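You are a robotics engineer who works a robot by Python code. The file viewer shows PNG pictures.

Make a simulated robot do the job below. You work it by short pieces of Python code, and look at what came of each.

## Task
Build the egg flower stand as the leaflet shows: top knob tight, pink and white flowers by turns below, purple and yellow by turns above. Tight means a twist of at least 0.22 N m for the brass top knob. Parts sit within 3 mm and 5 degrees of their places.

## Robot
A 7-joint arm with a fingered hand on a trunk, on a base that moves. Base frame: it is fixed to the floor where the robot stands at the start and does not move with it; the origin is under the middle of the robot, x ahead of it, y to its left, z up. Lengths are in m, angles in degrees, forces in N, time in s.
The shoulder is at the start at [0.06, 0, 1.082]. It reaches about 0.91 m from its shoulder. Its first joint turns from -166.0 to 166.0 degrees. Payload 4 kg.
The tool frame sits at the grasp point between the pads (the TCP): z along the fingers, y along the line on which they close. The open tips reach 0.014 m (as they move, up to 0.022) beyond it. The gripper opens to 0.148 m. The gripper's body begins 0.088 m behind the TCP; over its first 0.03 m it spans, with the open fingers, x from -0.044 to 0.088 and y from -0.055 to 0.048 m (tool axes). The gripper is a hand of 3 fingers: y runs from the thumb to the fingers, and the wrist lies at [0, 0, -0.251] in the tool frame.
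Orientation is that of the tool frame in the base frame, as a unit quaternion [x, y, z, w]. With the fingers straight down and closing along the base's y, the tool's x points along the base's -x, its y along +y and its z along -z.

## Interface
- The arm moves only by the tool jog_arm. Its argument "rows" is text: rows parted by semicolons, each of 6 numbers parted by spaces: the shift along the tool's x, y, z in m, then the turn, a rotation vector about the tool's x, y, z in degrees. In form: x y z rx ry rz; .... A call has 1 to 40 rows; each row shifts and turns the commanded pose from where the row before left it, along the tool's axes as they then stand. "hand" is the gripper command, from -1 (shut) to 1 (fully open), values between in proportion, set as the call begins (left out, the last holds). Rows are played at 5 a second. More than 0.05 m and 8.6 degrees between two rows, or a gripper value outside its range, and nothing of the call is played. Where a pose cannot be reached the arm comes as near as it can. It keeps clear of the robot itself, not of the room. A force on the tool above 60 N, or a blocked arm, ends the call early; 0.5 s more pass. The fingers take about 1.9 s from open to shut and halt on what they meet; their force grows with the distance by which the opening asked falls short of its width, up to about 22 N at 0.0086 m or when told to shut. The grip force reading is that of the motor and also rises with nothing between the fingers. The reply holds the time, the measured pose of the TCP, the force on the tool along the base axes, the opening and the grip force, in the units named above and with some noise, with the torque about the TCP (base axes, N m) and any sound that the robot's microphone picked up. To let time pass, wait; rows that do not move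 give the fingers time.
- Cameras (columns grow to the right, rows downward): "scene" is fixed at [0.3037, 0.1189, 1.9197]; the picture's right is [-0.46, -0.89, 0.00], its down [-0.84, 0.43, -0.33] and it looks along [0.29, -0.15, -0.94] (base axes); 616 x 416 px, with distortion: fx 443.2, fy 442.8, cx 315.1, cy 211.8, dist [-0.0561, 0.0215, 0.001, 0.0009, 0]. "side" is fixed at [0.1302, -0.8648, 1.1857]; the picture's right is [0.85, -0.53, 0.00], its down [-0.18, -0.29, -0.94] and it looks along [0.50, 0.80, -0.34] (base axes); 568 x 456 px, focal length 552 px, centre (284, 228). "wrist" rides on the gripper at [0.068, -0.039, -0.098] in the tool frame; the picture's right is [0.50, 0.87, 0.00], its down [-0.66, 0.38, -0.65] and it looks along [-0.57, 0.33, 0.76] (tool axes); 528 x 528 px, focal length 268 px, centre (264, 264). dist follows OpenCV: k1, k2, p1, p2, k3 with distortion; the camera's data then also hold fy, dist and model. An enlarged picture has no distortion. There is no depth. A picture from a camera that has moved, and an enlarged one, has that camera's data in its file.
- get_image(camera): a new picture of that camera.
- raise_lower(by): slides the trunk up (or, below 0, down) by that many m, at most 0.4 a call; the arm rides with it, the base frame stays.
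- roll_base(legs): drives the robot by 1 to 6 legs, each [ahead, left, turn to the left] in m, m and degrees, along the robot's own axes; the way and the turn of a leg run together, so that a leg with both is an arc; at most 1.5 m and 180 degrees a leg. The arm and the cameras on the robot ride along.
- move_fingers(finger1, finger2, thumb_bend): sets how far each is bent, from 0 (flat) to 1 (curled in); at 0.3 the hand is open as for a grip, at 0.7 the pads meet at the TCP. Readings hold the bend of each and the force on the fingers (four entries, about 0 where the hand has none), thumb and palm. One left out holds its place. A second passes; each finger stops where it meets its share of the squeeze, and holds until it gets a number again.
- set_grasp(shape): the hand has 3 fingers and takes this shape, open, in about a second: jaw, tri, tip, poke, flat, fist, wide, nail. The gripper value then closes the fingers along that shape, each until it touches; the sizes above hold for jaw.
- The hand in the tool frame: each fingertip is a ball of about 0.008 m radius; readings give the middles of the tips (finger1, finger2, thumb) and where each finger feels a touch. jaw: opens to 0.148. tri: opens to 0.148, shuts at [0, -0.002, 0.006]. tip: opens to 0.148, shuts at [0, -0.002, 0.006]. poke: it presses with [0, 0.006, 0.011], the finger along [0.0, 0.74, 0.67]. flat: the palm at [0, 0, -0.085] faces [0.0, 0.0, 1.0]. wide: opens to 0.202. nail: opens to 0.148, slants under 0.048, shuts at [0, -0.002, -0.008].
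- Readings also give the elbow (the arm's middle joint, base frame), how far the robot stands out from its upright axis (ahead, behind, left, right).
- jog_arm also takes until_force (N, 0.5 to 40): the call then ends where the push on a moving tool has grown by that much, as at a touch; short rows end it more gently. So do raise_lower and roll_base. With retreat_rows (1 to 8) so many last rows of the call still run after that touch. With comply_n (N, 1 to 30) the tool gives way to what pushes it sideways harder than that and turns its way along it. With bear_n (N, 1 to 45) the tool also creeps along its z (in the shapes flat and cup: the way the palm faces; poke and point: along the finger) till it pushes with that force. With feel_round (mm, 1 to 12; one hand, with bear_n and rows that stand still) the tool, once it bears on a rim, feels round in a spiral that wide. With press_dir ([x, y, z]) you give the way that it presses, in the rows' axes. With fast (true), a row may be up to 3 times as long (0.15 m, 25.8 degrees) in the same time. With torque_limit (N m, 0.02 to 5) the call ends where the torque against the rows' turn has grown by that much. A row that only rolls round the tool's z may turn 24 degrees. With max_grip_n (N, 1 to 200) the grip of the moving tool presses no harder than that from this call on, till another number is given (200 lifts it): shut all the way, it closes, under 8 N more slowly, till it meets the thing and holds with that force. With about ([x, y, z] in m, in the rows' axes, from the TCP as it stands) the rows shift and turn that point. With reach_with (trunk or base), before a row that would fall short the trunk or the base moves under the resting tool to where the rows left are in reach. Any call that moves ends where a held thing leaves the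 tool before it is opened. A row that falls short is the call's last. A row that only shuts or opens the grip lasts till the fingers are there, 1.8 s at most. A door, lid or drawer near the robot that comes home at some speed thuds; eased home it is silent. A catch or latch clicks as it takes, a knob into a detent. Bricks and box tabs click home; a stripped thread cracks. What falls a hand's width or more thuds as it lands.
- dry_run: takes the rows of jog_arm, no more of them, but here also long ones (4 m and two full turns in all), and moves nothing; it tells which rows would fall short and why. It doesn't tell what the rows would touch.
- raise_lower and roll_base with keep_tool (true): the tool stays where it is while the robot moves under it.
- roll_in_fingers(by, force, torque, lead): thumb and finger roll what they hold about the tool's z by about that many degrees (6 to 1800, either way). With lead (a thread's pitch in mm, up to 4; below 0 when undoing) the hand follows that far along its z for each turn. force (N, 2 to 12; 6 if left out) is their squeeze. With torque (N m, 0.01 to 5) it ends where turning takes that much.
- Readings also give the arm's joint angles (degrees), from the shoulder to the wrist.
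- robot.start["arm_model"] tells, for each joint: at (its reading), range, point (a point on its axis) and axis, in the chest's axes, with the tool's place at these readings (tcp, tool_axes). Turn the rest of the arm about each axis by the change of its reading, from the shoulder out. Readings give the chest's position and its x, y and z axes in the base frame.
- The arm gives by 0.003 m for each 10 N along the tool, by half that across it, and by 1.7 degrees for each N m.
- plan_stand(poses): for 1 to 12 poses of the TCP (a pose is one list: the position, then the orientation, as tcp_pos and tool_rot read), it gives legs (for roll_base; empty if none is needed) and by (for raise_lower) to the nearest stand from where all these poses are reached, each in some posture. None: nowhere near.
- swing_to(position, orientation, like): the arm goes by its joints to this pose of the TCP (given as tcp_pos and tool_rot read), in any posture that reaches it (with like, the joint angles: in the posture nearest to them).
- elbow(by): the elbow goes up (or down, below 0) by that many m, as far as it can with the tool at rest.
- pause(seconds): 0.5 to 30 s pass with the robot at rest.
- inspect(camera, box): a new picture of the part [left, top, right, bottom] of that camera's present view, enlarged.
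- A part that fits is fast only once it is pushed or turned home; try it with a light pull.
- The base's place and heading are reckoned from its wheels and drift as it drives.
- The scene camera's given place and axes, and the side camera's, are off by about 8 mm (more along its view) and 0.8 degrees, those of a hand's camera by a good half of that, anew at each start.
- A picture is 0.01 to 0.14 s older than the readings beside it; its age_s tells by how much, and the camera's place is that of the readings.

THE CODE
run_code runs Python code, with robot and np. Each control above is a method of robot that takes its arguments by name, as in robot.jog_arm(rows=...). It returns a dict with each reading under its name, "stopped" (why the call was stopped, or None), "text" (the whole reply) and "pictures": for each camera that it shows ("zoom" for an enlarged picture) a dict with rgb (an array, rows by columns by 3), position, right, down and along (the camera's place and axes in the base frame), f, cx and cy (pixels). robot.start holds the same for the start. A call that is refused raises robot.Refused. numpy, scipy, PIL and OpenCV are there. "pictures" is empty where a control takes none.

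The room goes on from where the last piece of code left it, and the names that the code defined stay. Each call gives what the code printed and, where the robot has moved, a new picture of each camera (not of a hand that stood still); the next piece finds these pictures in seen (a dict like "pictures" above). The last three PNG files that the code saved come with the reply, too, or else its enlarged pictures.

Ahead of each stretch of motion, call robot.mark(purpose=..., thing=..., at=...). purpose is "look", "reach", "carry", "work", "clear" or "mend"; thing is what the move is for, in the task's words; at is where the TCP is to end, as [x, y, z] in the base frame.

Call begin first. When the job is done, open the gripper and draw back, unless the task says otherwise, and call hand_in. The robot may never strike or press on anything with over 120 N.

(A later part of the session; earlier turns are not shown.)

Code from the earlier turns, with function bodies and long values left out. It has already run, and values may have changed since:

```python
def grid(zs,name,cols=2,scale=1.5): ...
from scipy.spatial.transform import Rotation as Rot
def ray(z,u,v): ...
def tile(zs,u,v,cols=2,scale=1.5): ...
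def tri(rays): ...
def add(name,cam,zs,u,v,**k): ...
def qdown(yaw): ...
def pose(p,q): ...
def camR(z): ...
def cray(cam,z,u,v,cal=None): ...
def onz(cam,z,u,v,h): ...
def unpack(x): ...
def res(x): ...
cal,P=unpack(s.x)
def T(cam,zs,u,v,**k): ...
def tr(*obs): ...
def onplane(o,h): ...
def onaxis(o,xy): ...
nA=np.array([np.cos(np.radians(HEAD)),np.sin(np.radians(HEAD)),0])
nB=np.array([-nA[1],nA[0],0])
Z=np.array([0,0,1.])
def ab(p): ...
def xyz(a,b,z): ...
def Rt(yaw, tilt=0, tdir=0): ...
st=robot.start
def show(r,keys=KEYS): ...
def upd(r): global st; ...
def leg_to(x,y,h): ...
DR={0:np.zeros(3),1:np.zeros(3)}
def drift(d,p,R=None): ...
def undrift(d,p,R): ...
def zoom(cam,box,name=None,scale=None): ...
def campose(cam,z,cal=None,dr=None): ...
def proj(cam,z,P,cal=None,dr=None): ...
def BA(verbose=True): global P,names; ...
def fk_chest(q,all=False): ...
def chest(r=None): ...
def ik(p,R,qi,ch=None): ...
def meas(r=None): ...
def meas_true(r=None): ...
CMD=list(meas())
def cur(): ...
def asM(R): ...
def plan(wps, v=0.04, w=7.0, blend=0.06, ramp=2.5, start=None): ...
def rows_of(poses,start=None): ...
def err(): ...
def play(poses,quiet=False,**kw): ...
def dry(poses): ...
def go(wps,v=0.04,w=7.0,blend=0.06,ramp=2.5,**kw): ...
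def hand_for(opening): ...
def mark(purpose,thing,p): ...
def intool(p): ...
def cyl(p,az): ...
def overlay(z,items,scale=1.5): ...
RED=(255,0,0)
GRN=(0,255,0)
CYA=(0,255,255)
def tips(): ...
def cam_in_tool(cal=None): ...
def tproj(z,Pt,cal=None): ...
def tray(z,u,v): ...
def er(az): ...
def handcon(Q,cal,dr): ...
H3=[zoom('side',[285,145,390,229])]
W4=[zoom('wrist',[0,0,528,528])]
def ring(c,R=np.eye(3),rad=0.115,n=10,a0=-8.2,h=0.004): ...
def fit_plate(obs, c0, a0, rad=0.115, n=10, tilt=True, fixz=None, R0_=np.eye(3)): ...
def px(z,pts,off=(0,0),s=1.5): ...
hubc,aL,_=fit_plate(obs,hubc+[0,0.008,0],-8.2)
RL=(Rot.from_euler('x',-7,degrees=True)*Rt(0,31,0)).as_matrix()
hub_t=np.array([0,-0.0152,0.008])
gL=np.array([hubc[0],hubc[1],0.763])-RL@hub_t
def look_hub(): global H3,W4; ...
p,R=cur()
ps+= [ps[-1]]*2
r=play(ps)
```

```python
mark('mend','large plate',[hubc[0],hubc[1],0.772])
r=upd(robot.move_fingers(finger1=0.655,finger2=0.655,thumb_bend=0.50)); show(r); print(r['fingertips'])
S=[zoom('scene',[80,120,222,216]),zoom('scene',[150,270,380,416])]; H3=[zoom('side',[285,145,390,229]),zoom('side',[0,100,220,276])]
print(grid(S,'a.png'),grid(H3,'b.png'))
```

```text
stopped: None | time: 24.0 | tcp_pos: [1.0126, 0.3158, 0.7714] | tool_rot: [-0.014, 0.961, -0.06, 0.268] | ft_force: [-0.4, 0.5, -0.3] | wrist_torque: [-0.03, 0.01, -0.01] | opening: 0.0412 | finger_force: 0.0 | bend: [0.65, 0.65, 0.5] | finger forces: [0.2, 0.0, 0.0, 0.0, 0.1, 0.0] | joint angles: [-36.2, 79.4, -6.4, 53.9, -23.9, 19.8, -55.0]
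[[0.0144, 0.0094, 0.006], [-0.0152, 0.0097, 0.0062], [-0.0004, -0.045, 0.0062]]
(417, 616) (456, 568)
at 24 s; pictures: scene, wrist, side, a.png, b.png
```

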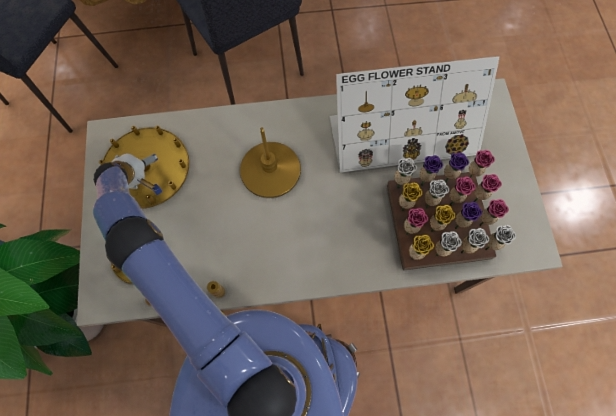

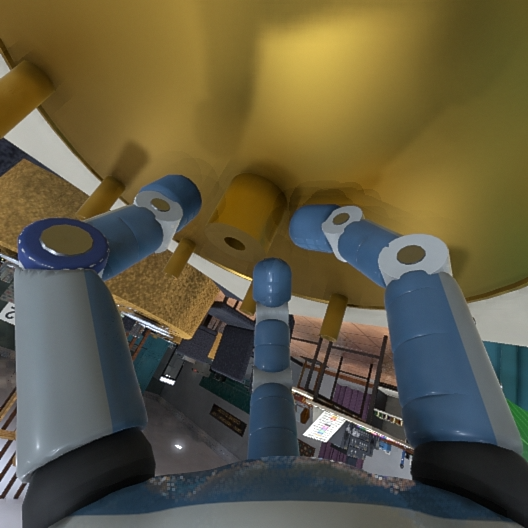

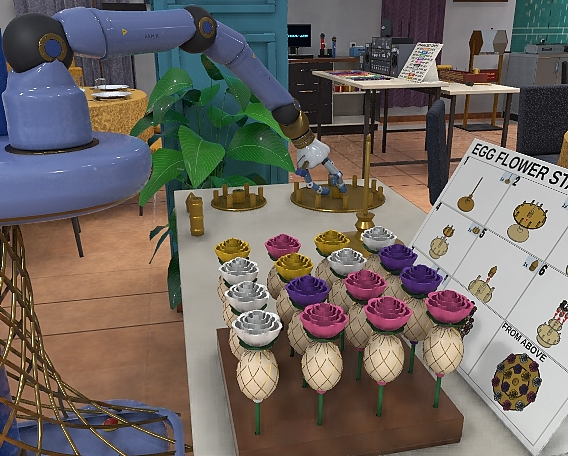

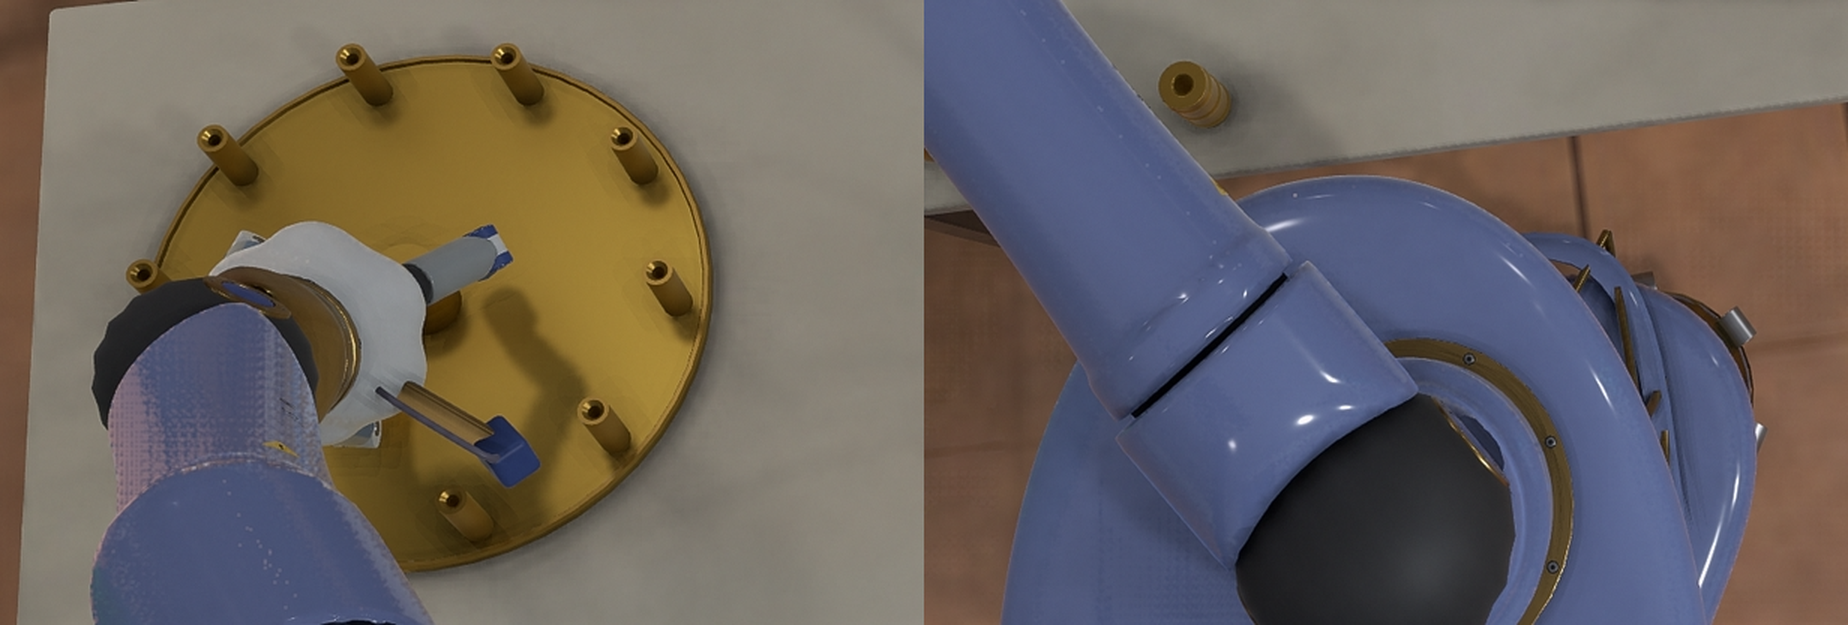

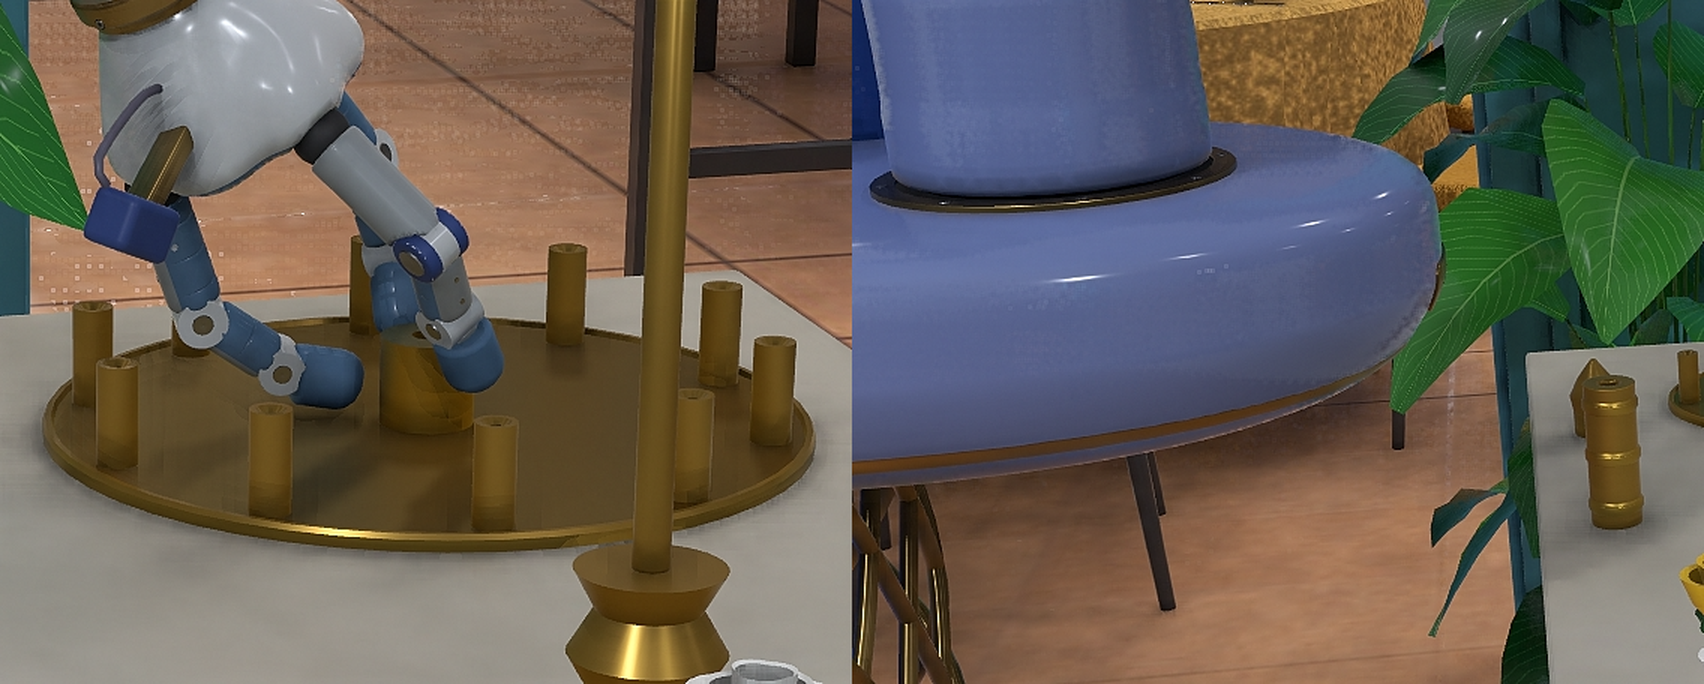

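```python
obs=px(S[0],[(349,57),(505,57),(623,139),(658,273),(592,411),(451,502),(141,272),(211,137)])+px(H3[0],[(270,408),(495,421),(774,341),(722,286),(568,247),(93,304),(117,362),(695,393)])
hubc,aL,_=fit_plate(obs,hubc,aL)
rb=drift(DR[1],st['chest position']); print('robot',ab(rb))
for u,v in [(1003,610),(1020,480),(1072,368),(1240,200),(1300,180),(1360,176),(1450,190),(1530,235),(1600,320),(1650,420),(1690,560),(1705,620)]:
    p=onplane(T('scene',S,u,v),0.93); print('pod',ab(p)-ab(rb), 'from shoulder r',np.linalg.norm(ab(p)-ab(rb)-[0.06,0]).round(3))
def onb(o,b):
    p,d=cray(*o); s=(b-p@nB)/(d@nB); return p+s*d
for (u,v),b in [((1442,230),0.30),((1442,270),0.30),((1432,310),0.30),((1390,362),0.27),((1250,425),0.23),((1050,470),0.19),((860,487),0.17),((873,195),0.30),((1237,165),0.30),((925,487),0.3),((955,580),0.3),((970,684),0.3)]:
    p=onb(T('side',H3,u,v),b); print((u,v),ab(p)-ab(rb),round(p[2],3))
for k in ['spacer','knob','Shub','rodtop','F00','F33']: print(k,ab(P[k]))
print(ab(hubc))
```

```text
centre [1.0223 0.2979 0.7754] angle -8.94 tilt xy [0.25 0.04] res [ 0.8  0.   0.3  0.2 -0.6 -0.6 -0.7 -0.5  0.6  0.2 -0.2 -1.3 -0.4  0.3  0.4  0.5  0.  -0.   0.  -0.   0.3 -0.1  0.1 -0.6  0.  -0.2 -0.   0.3  0.1
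 -0.1 -2.5  0.7] [1, 10, 9, 8, 7, 6, 3, 2, 7, 8, 10, 1, 2, 5, 6, 9]
robot [0.1512 0.3001]
pod [0.0316 0.2209] from shoulder r 0.223
pod [0.0933 0.211 ] from shoulder r 0.214
pod [0.1463 0.1822] from shoulder r 0.202
pod [0.2238 0.0872] from shoulder r 0.186
pod [0.2306 0.0534] from shoulder r 0.179
pod [0.2287 0.0201] from shoulder r 0.17
pod [ 0.2149 -0.029 ] from shoulder r 0.158
pod [ 0.1852 -0.0705] from shoulder r 0.144
pod [ 0.1358 -0.1033] from shoulder r 0.128
pod [ 0.0816 -0.1234] from shoulder r 0.125
pod [ 0.0107 -0.1349] from shoulder r 0.144
pod [-0.0186 -0.1385] from shoulder r 0.159
(1442, 230) [ 0.2305 -0.0001] 0.95
(1442, 270) [ 0.2287 -0.0001] 0.93
(1432, 310) [ 0.2221 -0.0001] 0.91
(1390, 362) [ 0.2013 -0.0301] 0.893
(1250, 425) [ 0.1381 -0.0701] 0.879
(1050, 470) [ 0.0571 -0.1101] 0.877
(860, 487) [-0.0148 -0.1301] 0.882
(873, 195) [-0.0244 -0.0001] 0.981
(1237, 165) [ 0.1382 -0.0001] 0.987
(925, 487) [-0.0251 -0.0001] 0.837
(955, 580) [-0.0193 -0.0001] 0.788
Traceback (most recent call last):
  File "code28", line 9, in <module>
    p=onb(T('side',H3,u,v),b); print((u,v),ab(p)-ab(rb),round(p[2],3))
          ~^^^^^^^^^^^^^^^
  File "code8", line 1, in T
    def T(cam,zs,u,v,**k): return (cam,)+tile(zs,u,v,**k)
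                                         ~~~~^^^^^^^^^^^^
  File "code5", line 11, in tile
    return zs[i],u%w,v%h
           ~~^^^
IndexError: list index out of range
at 24 s; pictures: none, as the robot has not moved
```

```python
RV=Rt(0).as_matrix()
p,R=cur()
tgt=np.array([hubc[0],hubc[1],0.845])-0.115*nA
mark('mend','large plate',[hubc[0],hubc[1],0.767])
ps=plan([(p+0.045*Z,R),(tgt,RV)],v=0.03,blend=0.03)
r=play(ps)
r=upd(robot.roll_base(legs=[[0.115,0,0]])); print(r['text'])
DR[2]=DR[1].copy(); STAND=2
CMD[0],CMD[1]=meas()
W5=[zoom('wrist',b) for b in ([0,0,528,528],[190,110,340,260])]
its=[('circ',hubc,0.016,GRN),('circ',hubc,0.0055,GRN)]+[('circ',p,0.0065,GRN) for p in ring(hubc,a0=aL)]
grid([overlay(z,its) for z in W5],'a.png',scale=1)
```

```text
stopped: None | time: 26.3 | tcp_pos: [0.913, 0.3392, 0.8444] | tool_rot: [0.002, 1.0, 0.002, 0.002] | ft_force: [0.0, -0.1, -0.3] | wrist_torque: [0.0, 0.0, 0.01] | opening: 0.0406 | finger_force: 0.0 | bend: [0.65, 0.65, 0.5] | finger forces: [0.1, 0.1, 0.1, 0.0, 0.1, 0.0] | joint angles: [-26.8, 70.7, 12.9, 51.2, -14.0, 59.2, -71.9]
   track err mm/deg [ 0.98  0.4  -0.6 ] [ 0.23 -0.23 -0.13]
time: 27.9
tcp_pos: [1.0202, 0.2996, 0.8444]
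tool_rot: [0.002, 1.0, 0.002, 0.001]
ft_force: [0.5, -0.5, -0.1]
wrist_torque: [-0.01, 0.01, 0.02]
opening: 0.0406
finger_force: 0.2
shape: fingers
bend: [0.65, 0.65, 0.5]
finger forces: [0.0, 0.1, 0.0, 0.0, 0.1, 0.1]
fingertips: [[0.0144, 0.0094, 0.006], [-0.0152, 0.0097, 0.0062], [-0.0004, -0.045, 0.0062]]
joint angles: [-26.8, 70.7, 12.9, 51.1, -14.0, 59.3, -72.0]
elbow: [0.7363, 0.2154, 1.2304]
trunk travel left (down, up): [-0.587, 0.003]
robot x, y, heading: [0.3536, 0.1934, -20.3]
stands out: [0.643, 0.353, 0.388, 0.317]
chest position: [0.3512, 0.1911, 1.1508]
chest axes: [[0.937, -0.3494, 0.0001], [0.3494, 0.937, -0.0002], [-0.0001, 0.0002, 1.0]]
at 28 s; pictures: scene, wrist, side, a.png
```

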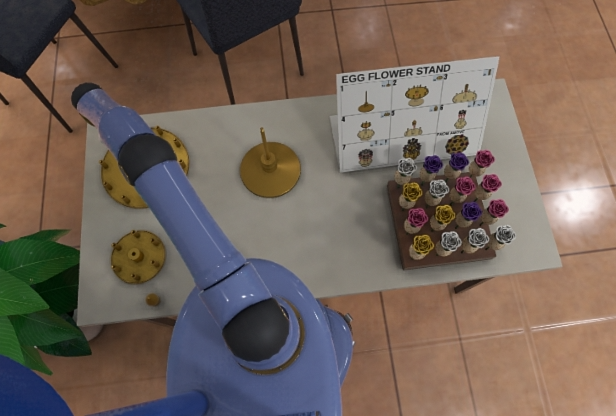

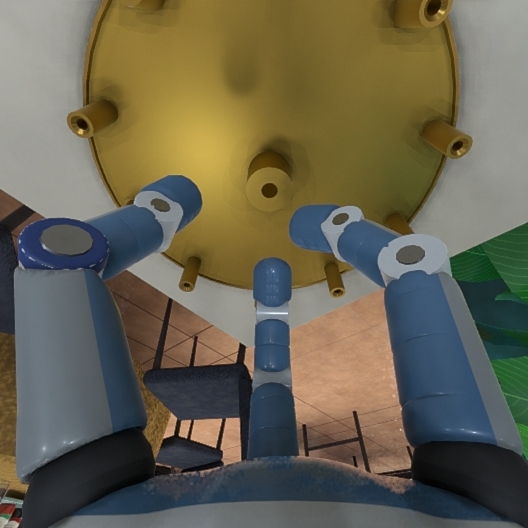

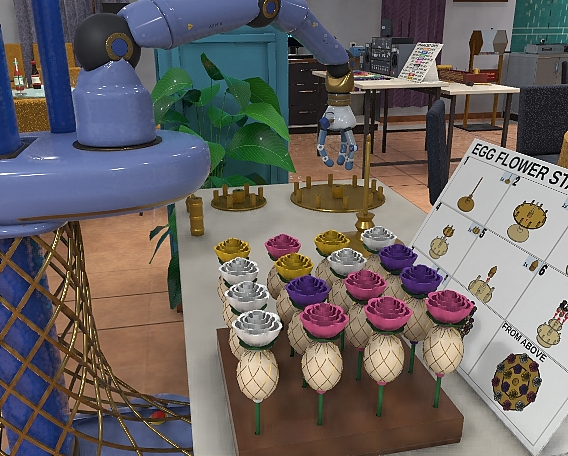

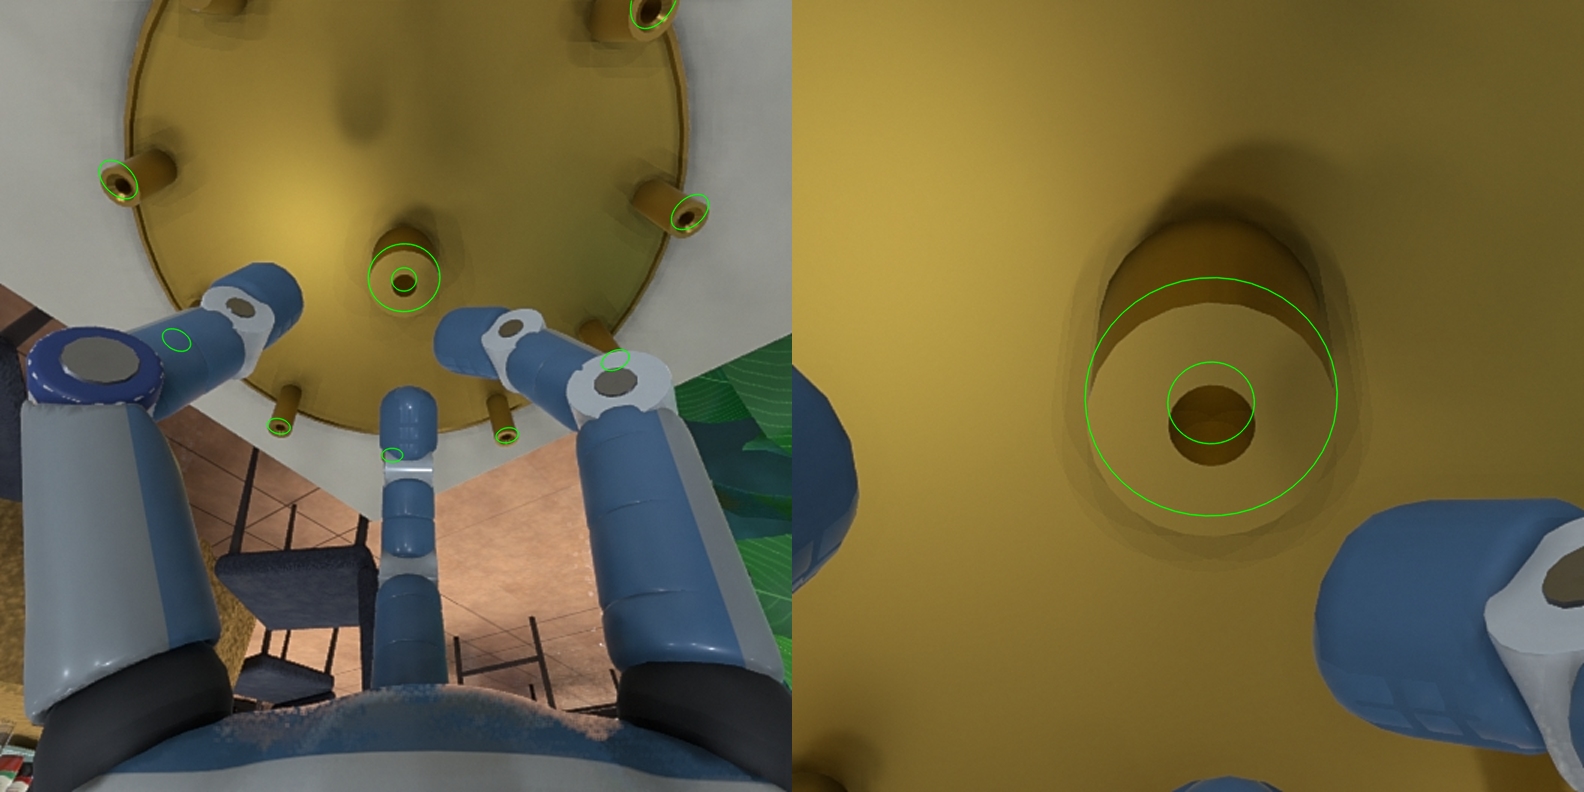

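```python
hw=onplane(T('wrist',W5,1212,425),0.775); print(hw,hubc,hw-hubc)
for (u,v) in [(120,186),(687,217),(280,429),(507,437),(651,14)]:
    q=onplane(T('wrist',W5,u,v),0.779); M=np.array(ring(hubc,a0=aL)); i=np.argmin(np.linalg.norm(M-q,axis=1)); print(i,(q-M[i])*1000)
DR[2][:2]-=(hw-hubc)[:2]
gL=np.array([hubc[0],hubc[1],0.769])
mark('reach','large plate',gL)
r=go([(gL+0.03*Z,RV),(gL,RV)],v=0.016,blend=0.02,ramp=1.5,hand=hand_for(0.048))
print(r['fingertips']); look_hub()
```

```text
[1.0249 0.2996 0.775 ] [1.0223 0.2979 0.7754] [ 0.0026  0.0017 -0.0004]
8 [ 2.1604  0.5248 -0.3721]
4 [ 1.5532  0.8925 -0.3721]
0 [ 2.2379  1.3529 -0.3721]
2 [ 1.4092  1.1508 -0.3721]
5 [ 2.5637  2.1283 -0.3721]
stopped: None | time: 29.6 | tcp_pos: [1.0212, 0.3014, 0.7688] | tool_rot: [0.0, 1.0, 0.002, 0.0] | ft_force: [0.1, -0.7, 0.2] | wrist_torque: [-0.01, 0.04, 0.01] | opening: 0.0474 | finger_force: 0.0 | bend: [0.57, 0.57, 0.57] | finger forces: [0.0, 0.0, 0.0, 0.0, 0.1, 0.0] | joint angles: [-27.8, 81.2, 12.5, 43.3, -14.6, 56.5, -72.5]
   track err mm/deg [-1.2   1.01 -0.2 ] [ 0.23 -0.    0.1 ]
[[0.0277, 0.0158, 0.006], [-0.0278, 0.0159, 0.0057], [-0.0007, -0.0323, 0.0065]]
[array([-0.0277,  0.0158, -0.0124]), array([ 0.0278,  0.0159, -0.0121]), array([ 0.0007, -0.0323, -0.0129])]
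at 30 s; pictures: scene, wrist, side, a.png
```

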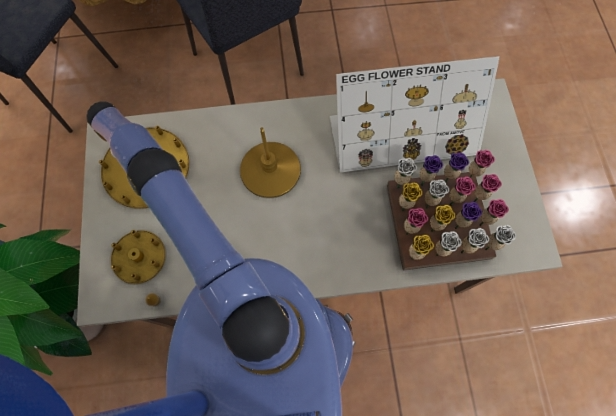

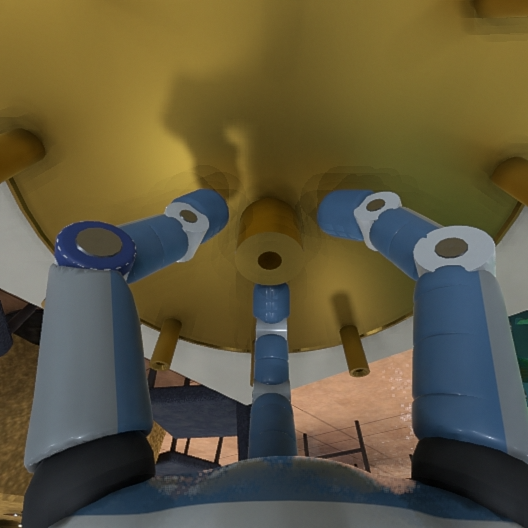

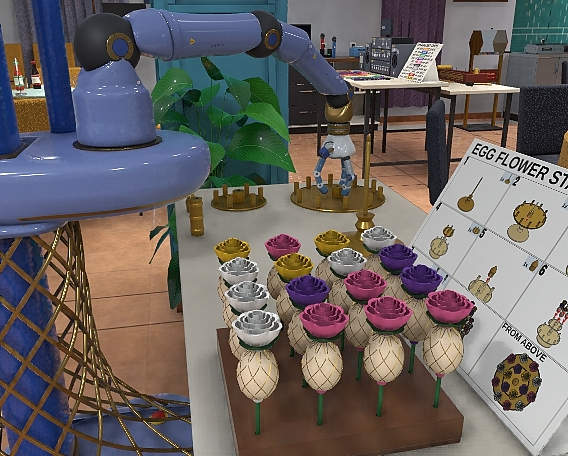

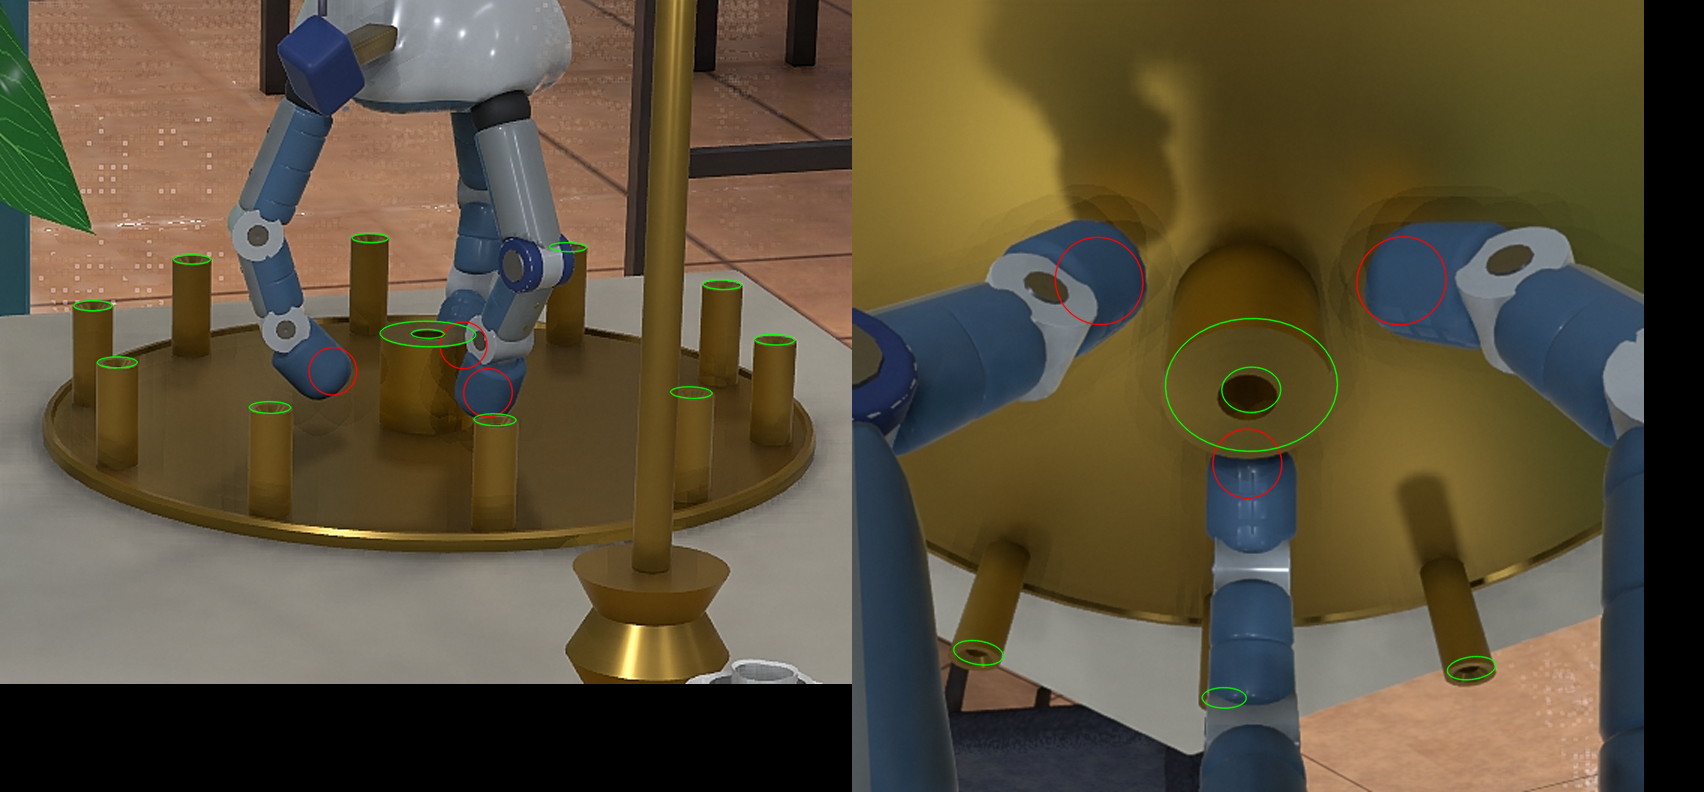

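```python
def hold(n=1,**kw): return play([(CMD[0].copy(),CMD[1].copy())]*n,**kw)
r=hold(1,hand=-1); print(r['fingertips'],r.get('touch'))
mark('carry','large plate',[*P['rodtop'][:2],0.895])
ps=plan([(gL+0.009*Z,RV)],v=0.003,ramp=1); ps+=[ps[-1]]*2
r=play(ps); print(r['fingertips'],r.get('touch'),r.get('mean force'))
look_hub()
```

```text
stopped: None | time: 31.5 | tcp_pos: [1.0218, 0.2993, 0.7686] | tool_rot: [0.0, 1.0, 0.002, 0.001] | ft_force: [0.0, 1.7, -0.2] | wrist_torque: [-0.01, -0.01, 0.01] | opening: 0.0262 | finger_force: 16.2 | bend: [0.64, 0.63, 0.63] | finger forces: [13.5, 13.7, 0.0, 0.0, 14.1, 0.0] | joint angles: [-27.6, 81.1, 12.5, 43.5, -14.6, 56.4, -72.6]
   track err mm/deg [-0.6  -1.09 -0.4 ] [ 0.23 -0.11  0.1 ]
[[0.0162, 0.0096, 0.0047], [-0.0175, 0.0104, 0.0065], [0.0, -0.0195, 0.0054]] [[0.0132, 0.0056, 0.0049], [-0.0139, 0.0082, 0.0057], [-0.0001, -0.0155, 0.0048]]
stopped: None | time: 33.2 | tcp_pos: [1.0225, 0.2991, 0.7776] | tool_rot: [0.0, 1.0, 0.002, 0.001] | ft_force: [-0.5, -0.2, -8.2] | wrist_torque: [0.01, 0.02, -0.02] | opening: 0.0257 | finger_force: 21.6 | bend: [0.65, 0.64, 0.63] | finger forces: [17.5, 19.1, 0.0, 0.0, 20.9, 0.0] | joint angles: [-27.5, 79.7, 12.5, 44.7, -14.6, 56.6, -72.5]
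   track err mm/deg [ 0.1  -1.29 -0.4 ] [ 0.23 -0.11  0.1 ]
[[0.0162, 0.0096, 0.0047], [-0.017, 0.0108, 0.006], [-0.0002, -0.0207, 0.0059]] [[0.014, 0.0057, 0.0049], [-0.0138, 0.0066, 0.0058], [0.0002, -0.0148, 0.0058]] [-0.13, 0.35, -7.24]
[array([-0.0162,  0.0096, -0.0021]), array([ 0.017 ,  0.0108, -0.0034]), array([ 0.0002, -0.0207, -0.0033])]
at 33 s; pictures: scene, wrist, side, a.png
```

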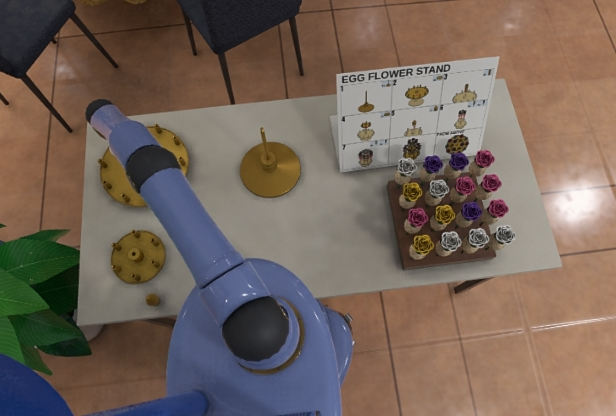

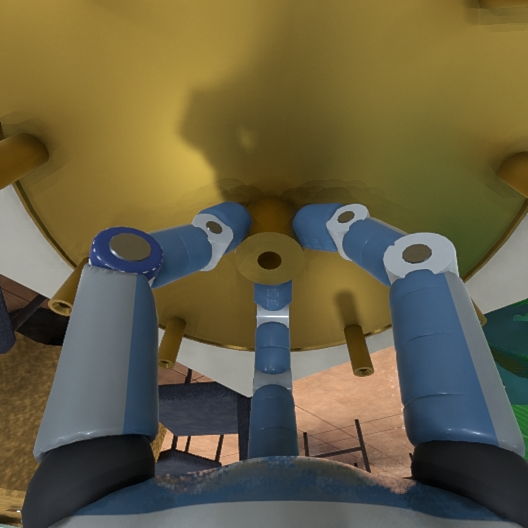

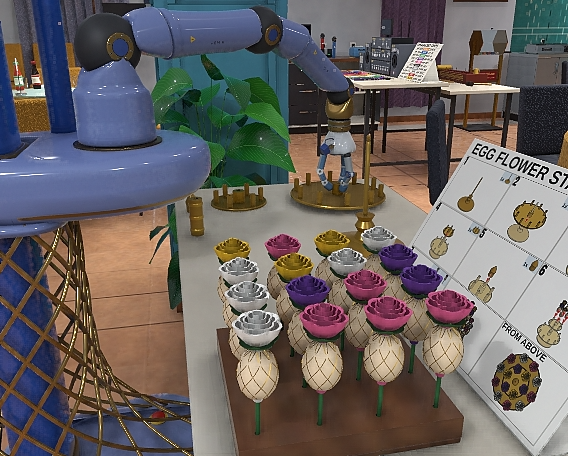

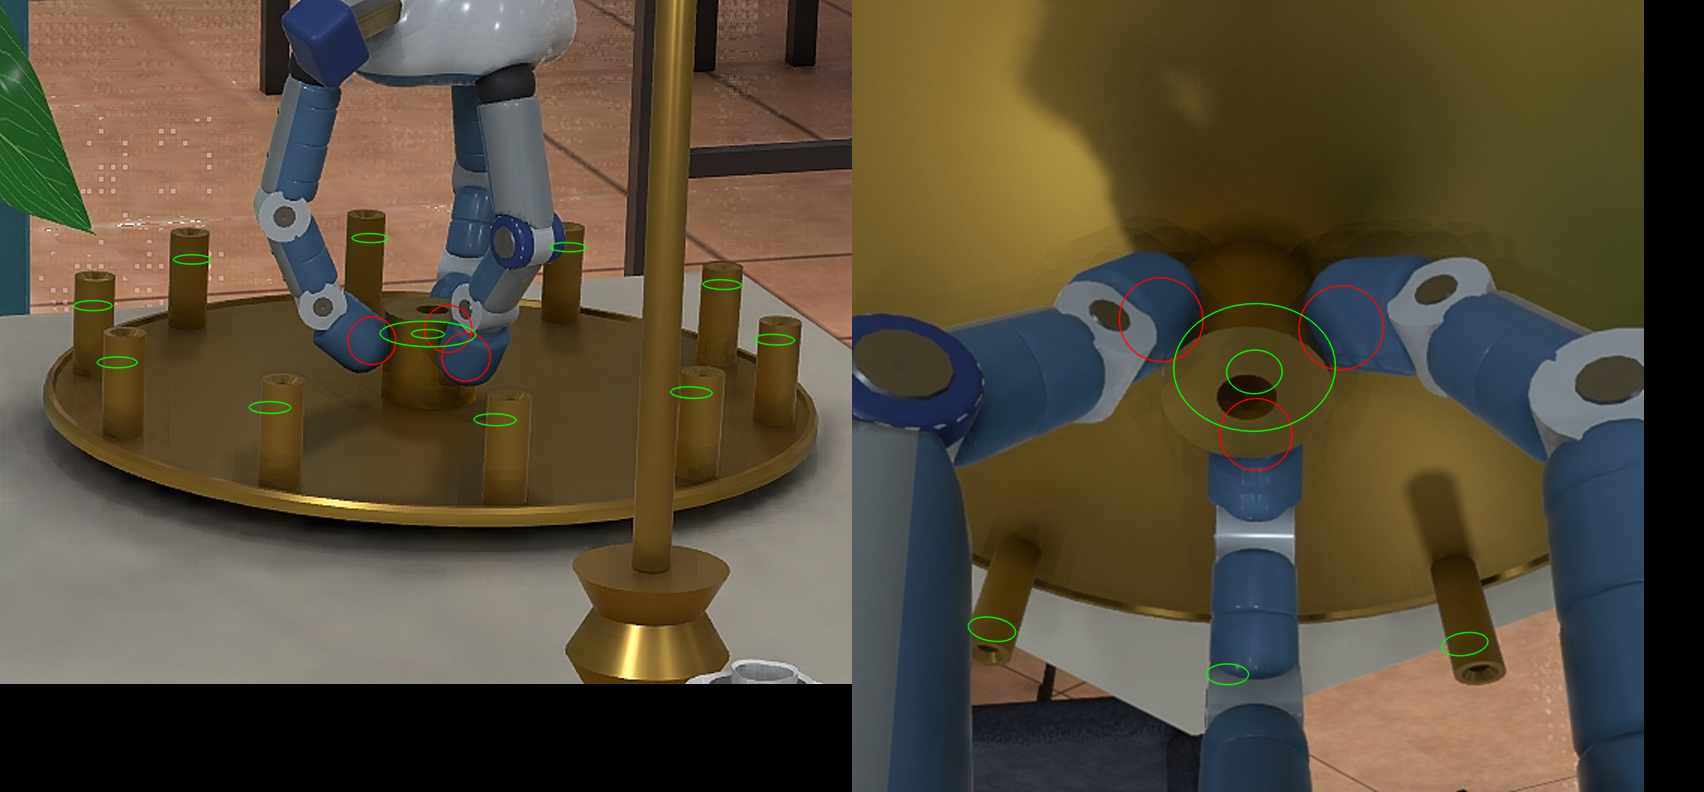

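```python
rod=P['rodtop'].copy()
RP=Rt(-15.5).as_matrix()
d=(gL-rod); d[2]=0; d/=np.linalg.norm(d)
w1=np.array([*(gL-0.02*d)[:2],0.88]); w2=np.array([*(rod+0.19*d)[:2],1.035]); w3=np.array([*rod[:2],1.026])
ps=plan([(w1,RV),(w2,Rt(-8)),(w3,RP)],v=0.03,blend=0.07,ramp=3)
print(min(np.linalg.norm((drift(DR[STAND],p)-rod)[:2]) for p,R in ps if p[2]<1.02)); dry(ps)
r=play(ps); print(r['fingertips'])
def boxat(cam,p,w):
    z=robot.start['pictures'][cam] if cam!='wrist' else robot.get_image(camera='wrist')['pictures']['wrist']
    if cam=='wrist': z['stand']=STAND
    u,v=proj(cam,z,p); H,W=z['rgb'].shape[:2]
    if cam=='scene':
        x,y=(u-z['cx'])/z['f'],(v-z['cy'])/z['f']; k=1-0.0561*(x*x+y*y)+0.0215*(x*x+y*y)**2; u,v=z['cx']+z['f']*x*k,z['cy']+z['f']*y*k
    h=w*H/W; l=np.clip(u-w/2,0,W-w); t=np.clip(v-h/2,0,H-h)
    return [round(l),round(t),round(l+w),round(t+h)]
def zat(cam,p,w): return zoom(cam,boxat(cam,p,w))
c=cur()[0]+0.006*Z
A=[zat('side',c-0.02*Z,145),zat('scene',c,175),zoom('wrist',[0,0,528,528]),zoom('wrist',[215,200,325,310])]
its=[('circ',c,0.016,GRN),('circ',c,0.0055,GRN)]+[('circ',p,0.0065,GRN) for p in ring(c,a0=-22.6)]+[('line',[rod,rod-0.165*Z],CYA)]
grid([overlay(z,its) for z in A],'a.png',scale=1)
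```

```text
0.19115359193161774
20 rows: every row is in reach
fingertips at the last pose, as now bent (base frame): [[0.833, -0.009, 1.021], [0.865, -0.017, 1.02], [0.84, -0.044, 1.02]]
stopped: None | time: 38.4 | tcp_pos: [0.8455, -0.023, 1.0251] | tool_rot: [0.133, 0.991, -0.002, 0.001] | ft_force: [0.1, -0.5, -8.4] | wrist_torque: [0.01, 0.01, -0.05] | opening: 0.0257 | finger_force: 21.7 | bend: [0.65, 0.64, 0.62] | finger forces: [16.7, 19.1, 0.0, 0.1, 23.4, 0.2] | joint angles: [11.9, 28.6, 11.2, 96.4, -6.6, 55.5, -93.4]
   track err mm/deg [ 0.09  0.03 -0.9 ] [-0.24 -0.08  0.31]
[[0.0164, 0.0086, 0.0045], [-0.0176, 0.0089, 0.0065], [-0.0002, -0.0207, 0.0059]]
at 38 s; pictures: scene, wrist, side, a.png
```

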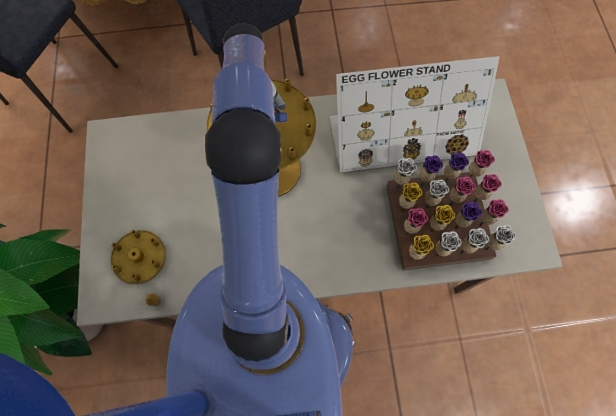

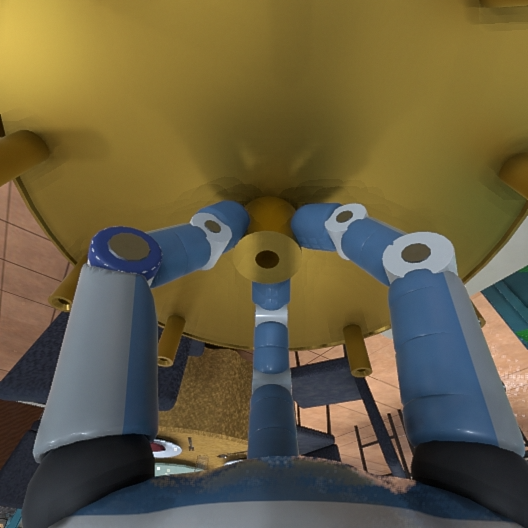

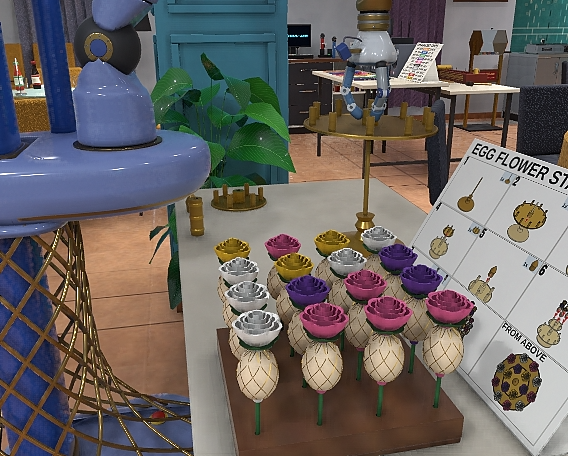

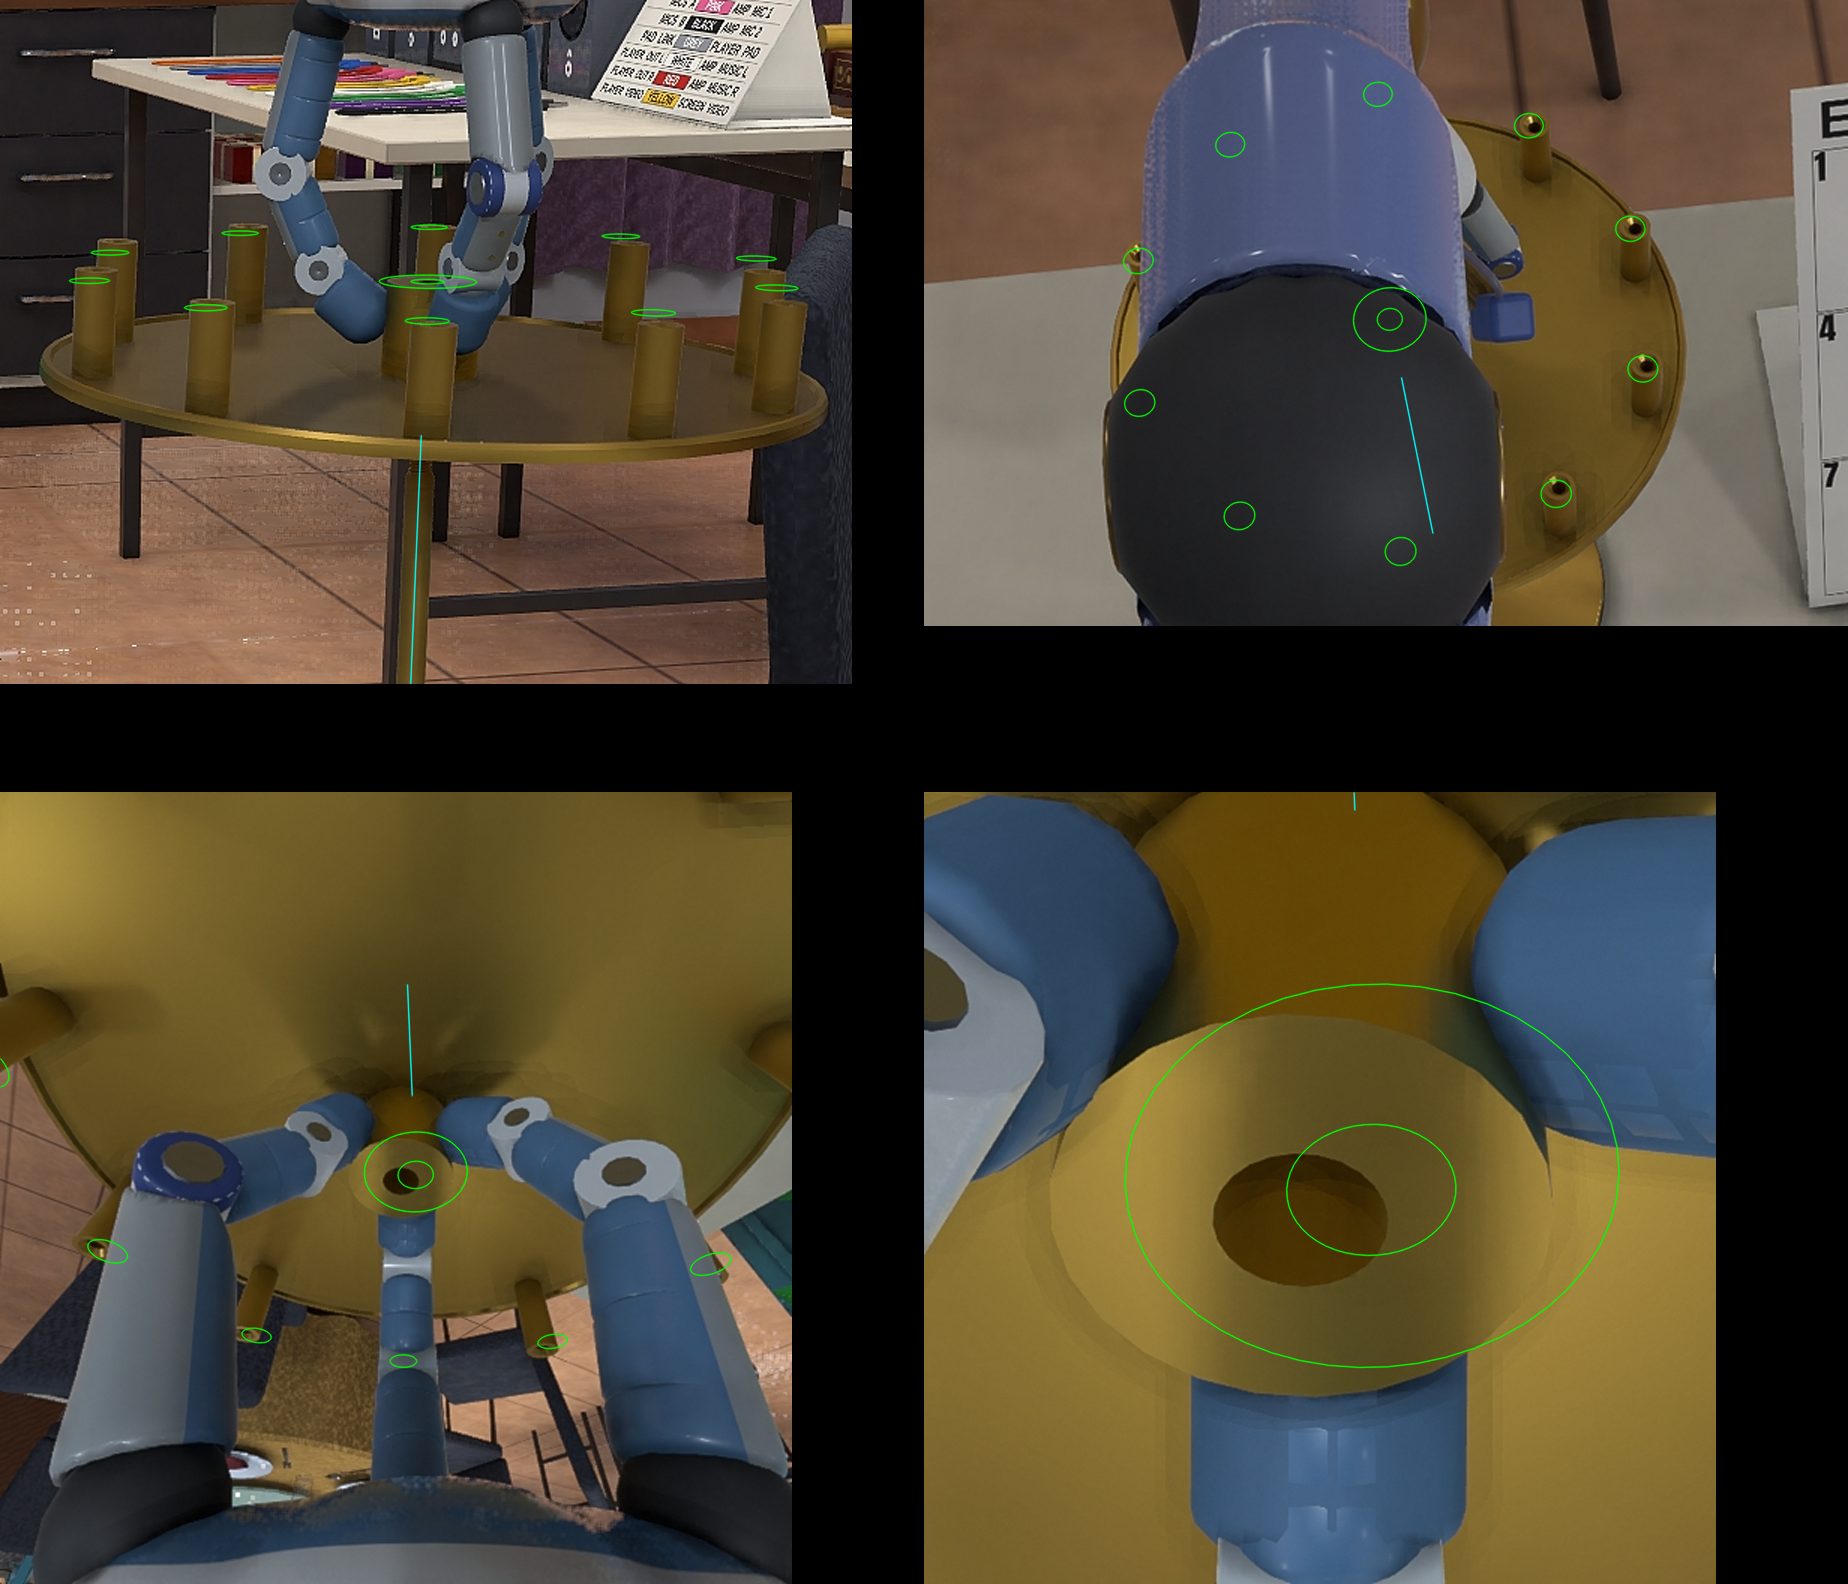

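```python
B=[zoom('side',[298,80,393,156]),zoom('side',[348,80,443,156])]
C=[zoom('scene',[240,75,342,144]),zoom('scene',[240,120,342,189]),zoom('scene',[190,85,292,154])]
print(grid(B,'a.png'),grid(C,'b.png'))
```

```text
(456, 568) (417, 616)
at 38 s; pictures: a.png, b.png
```

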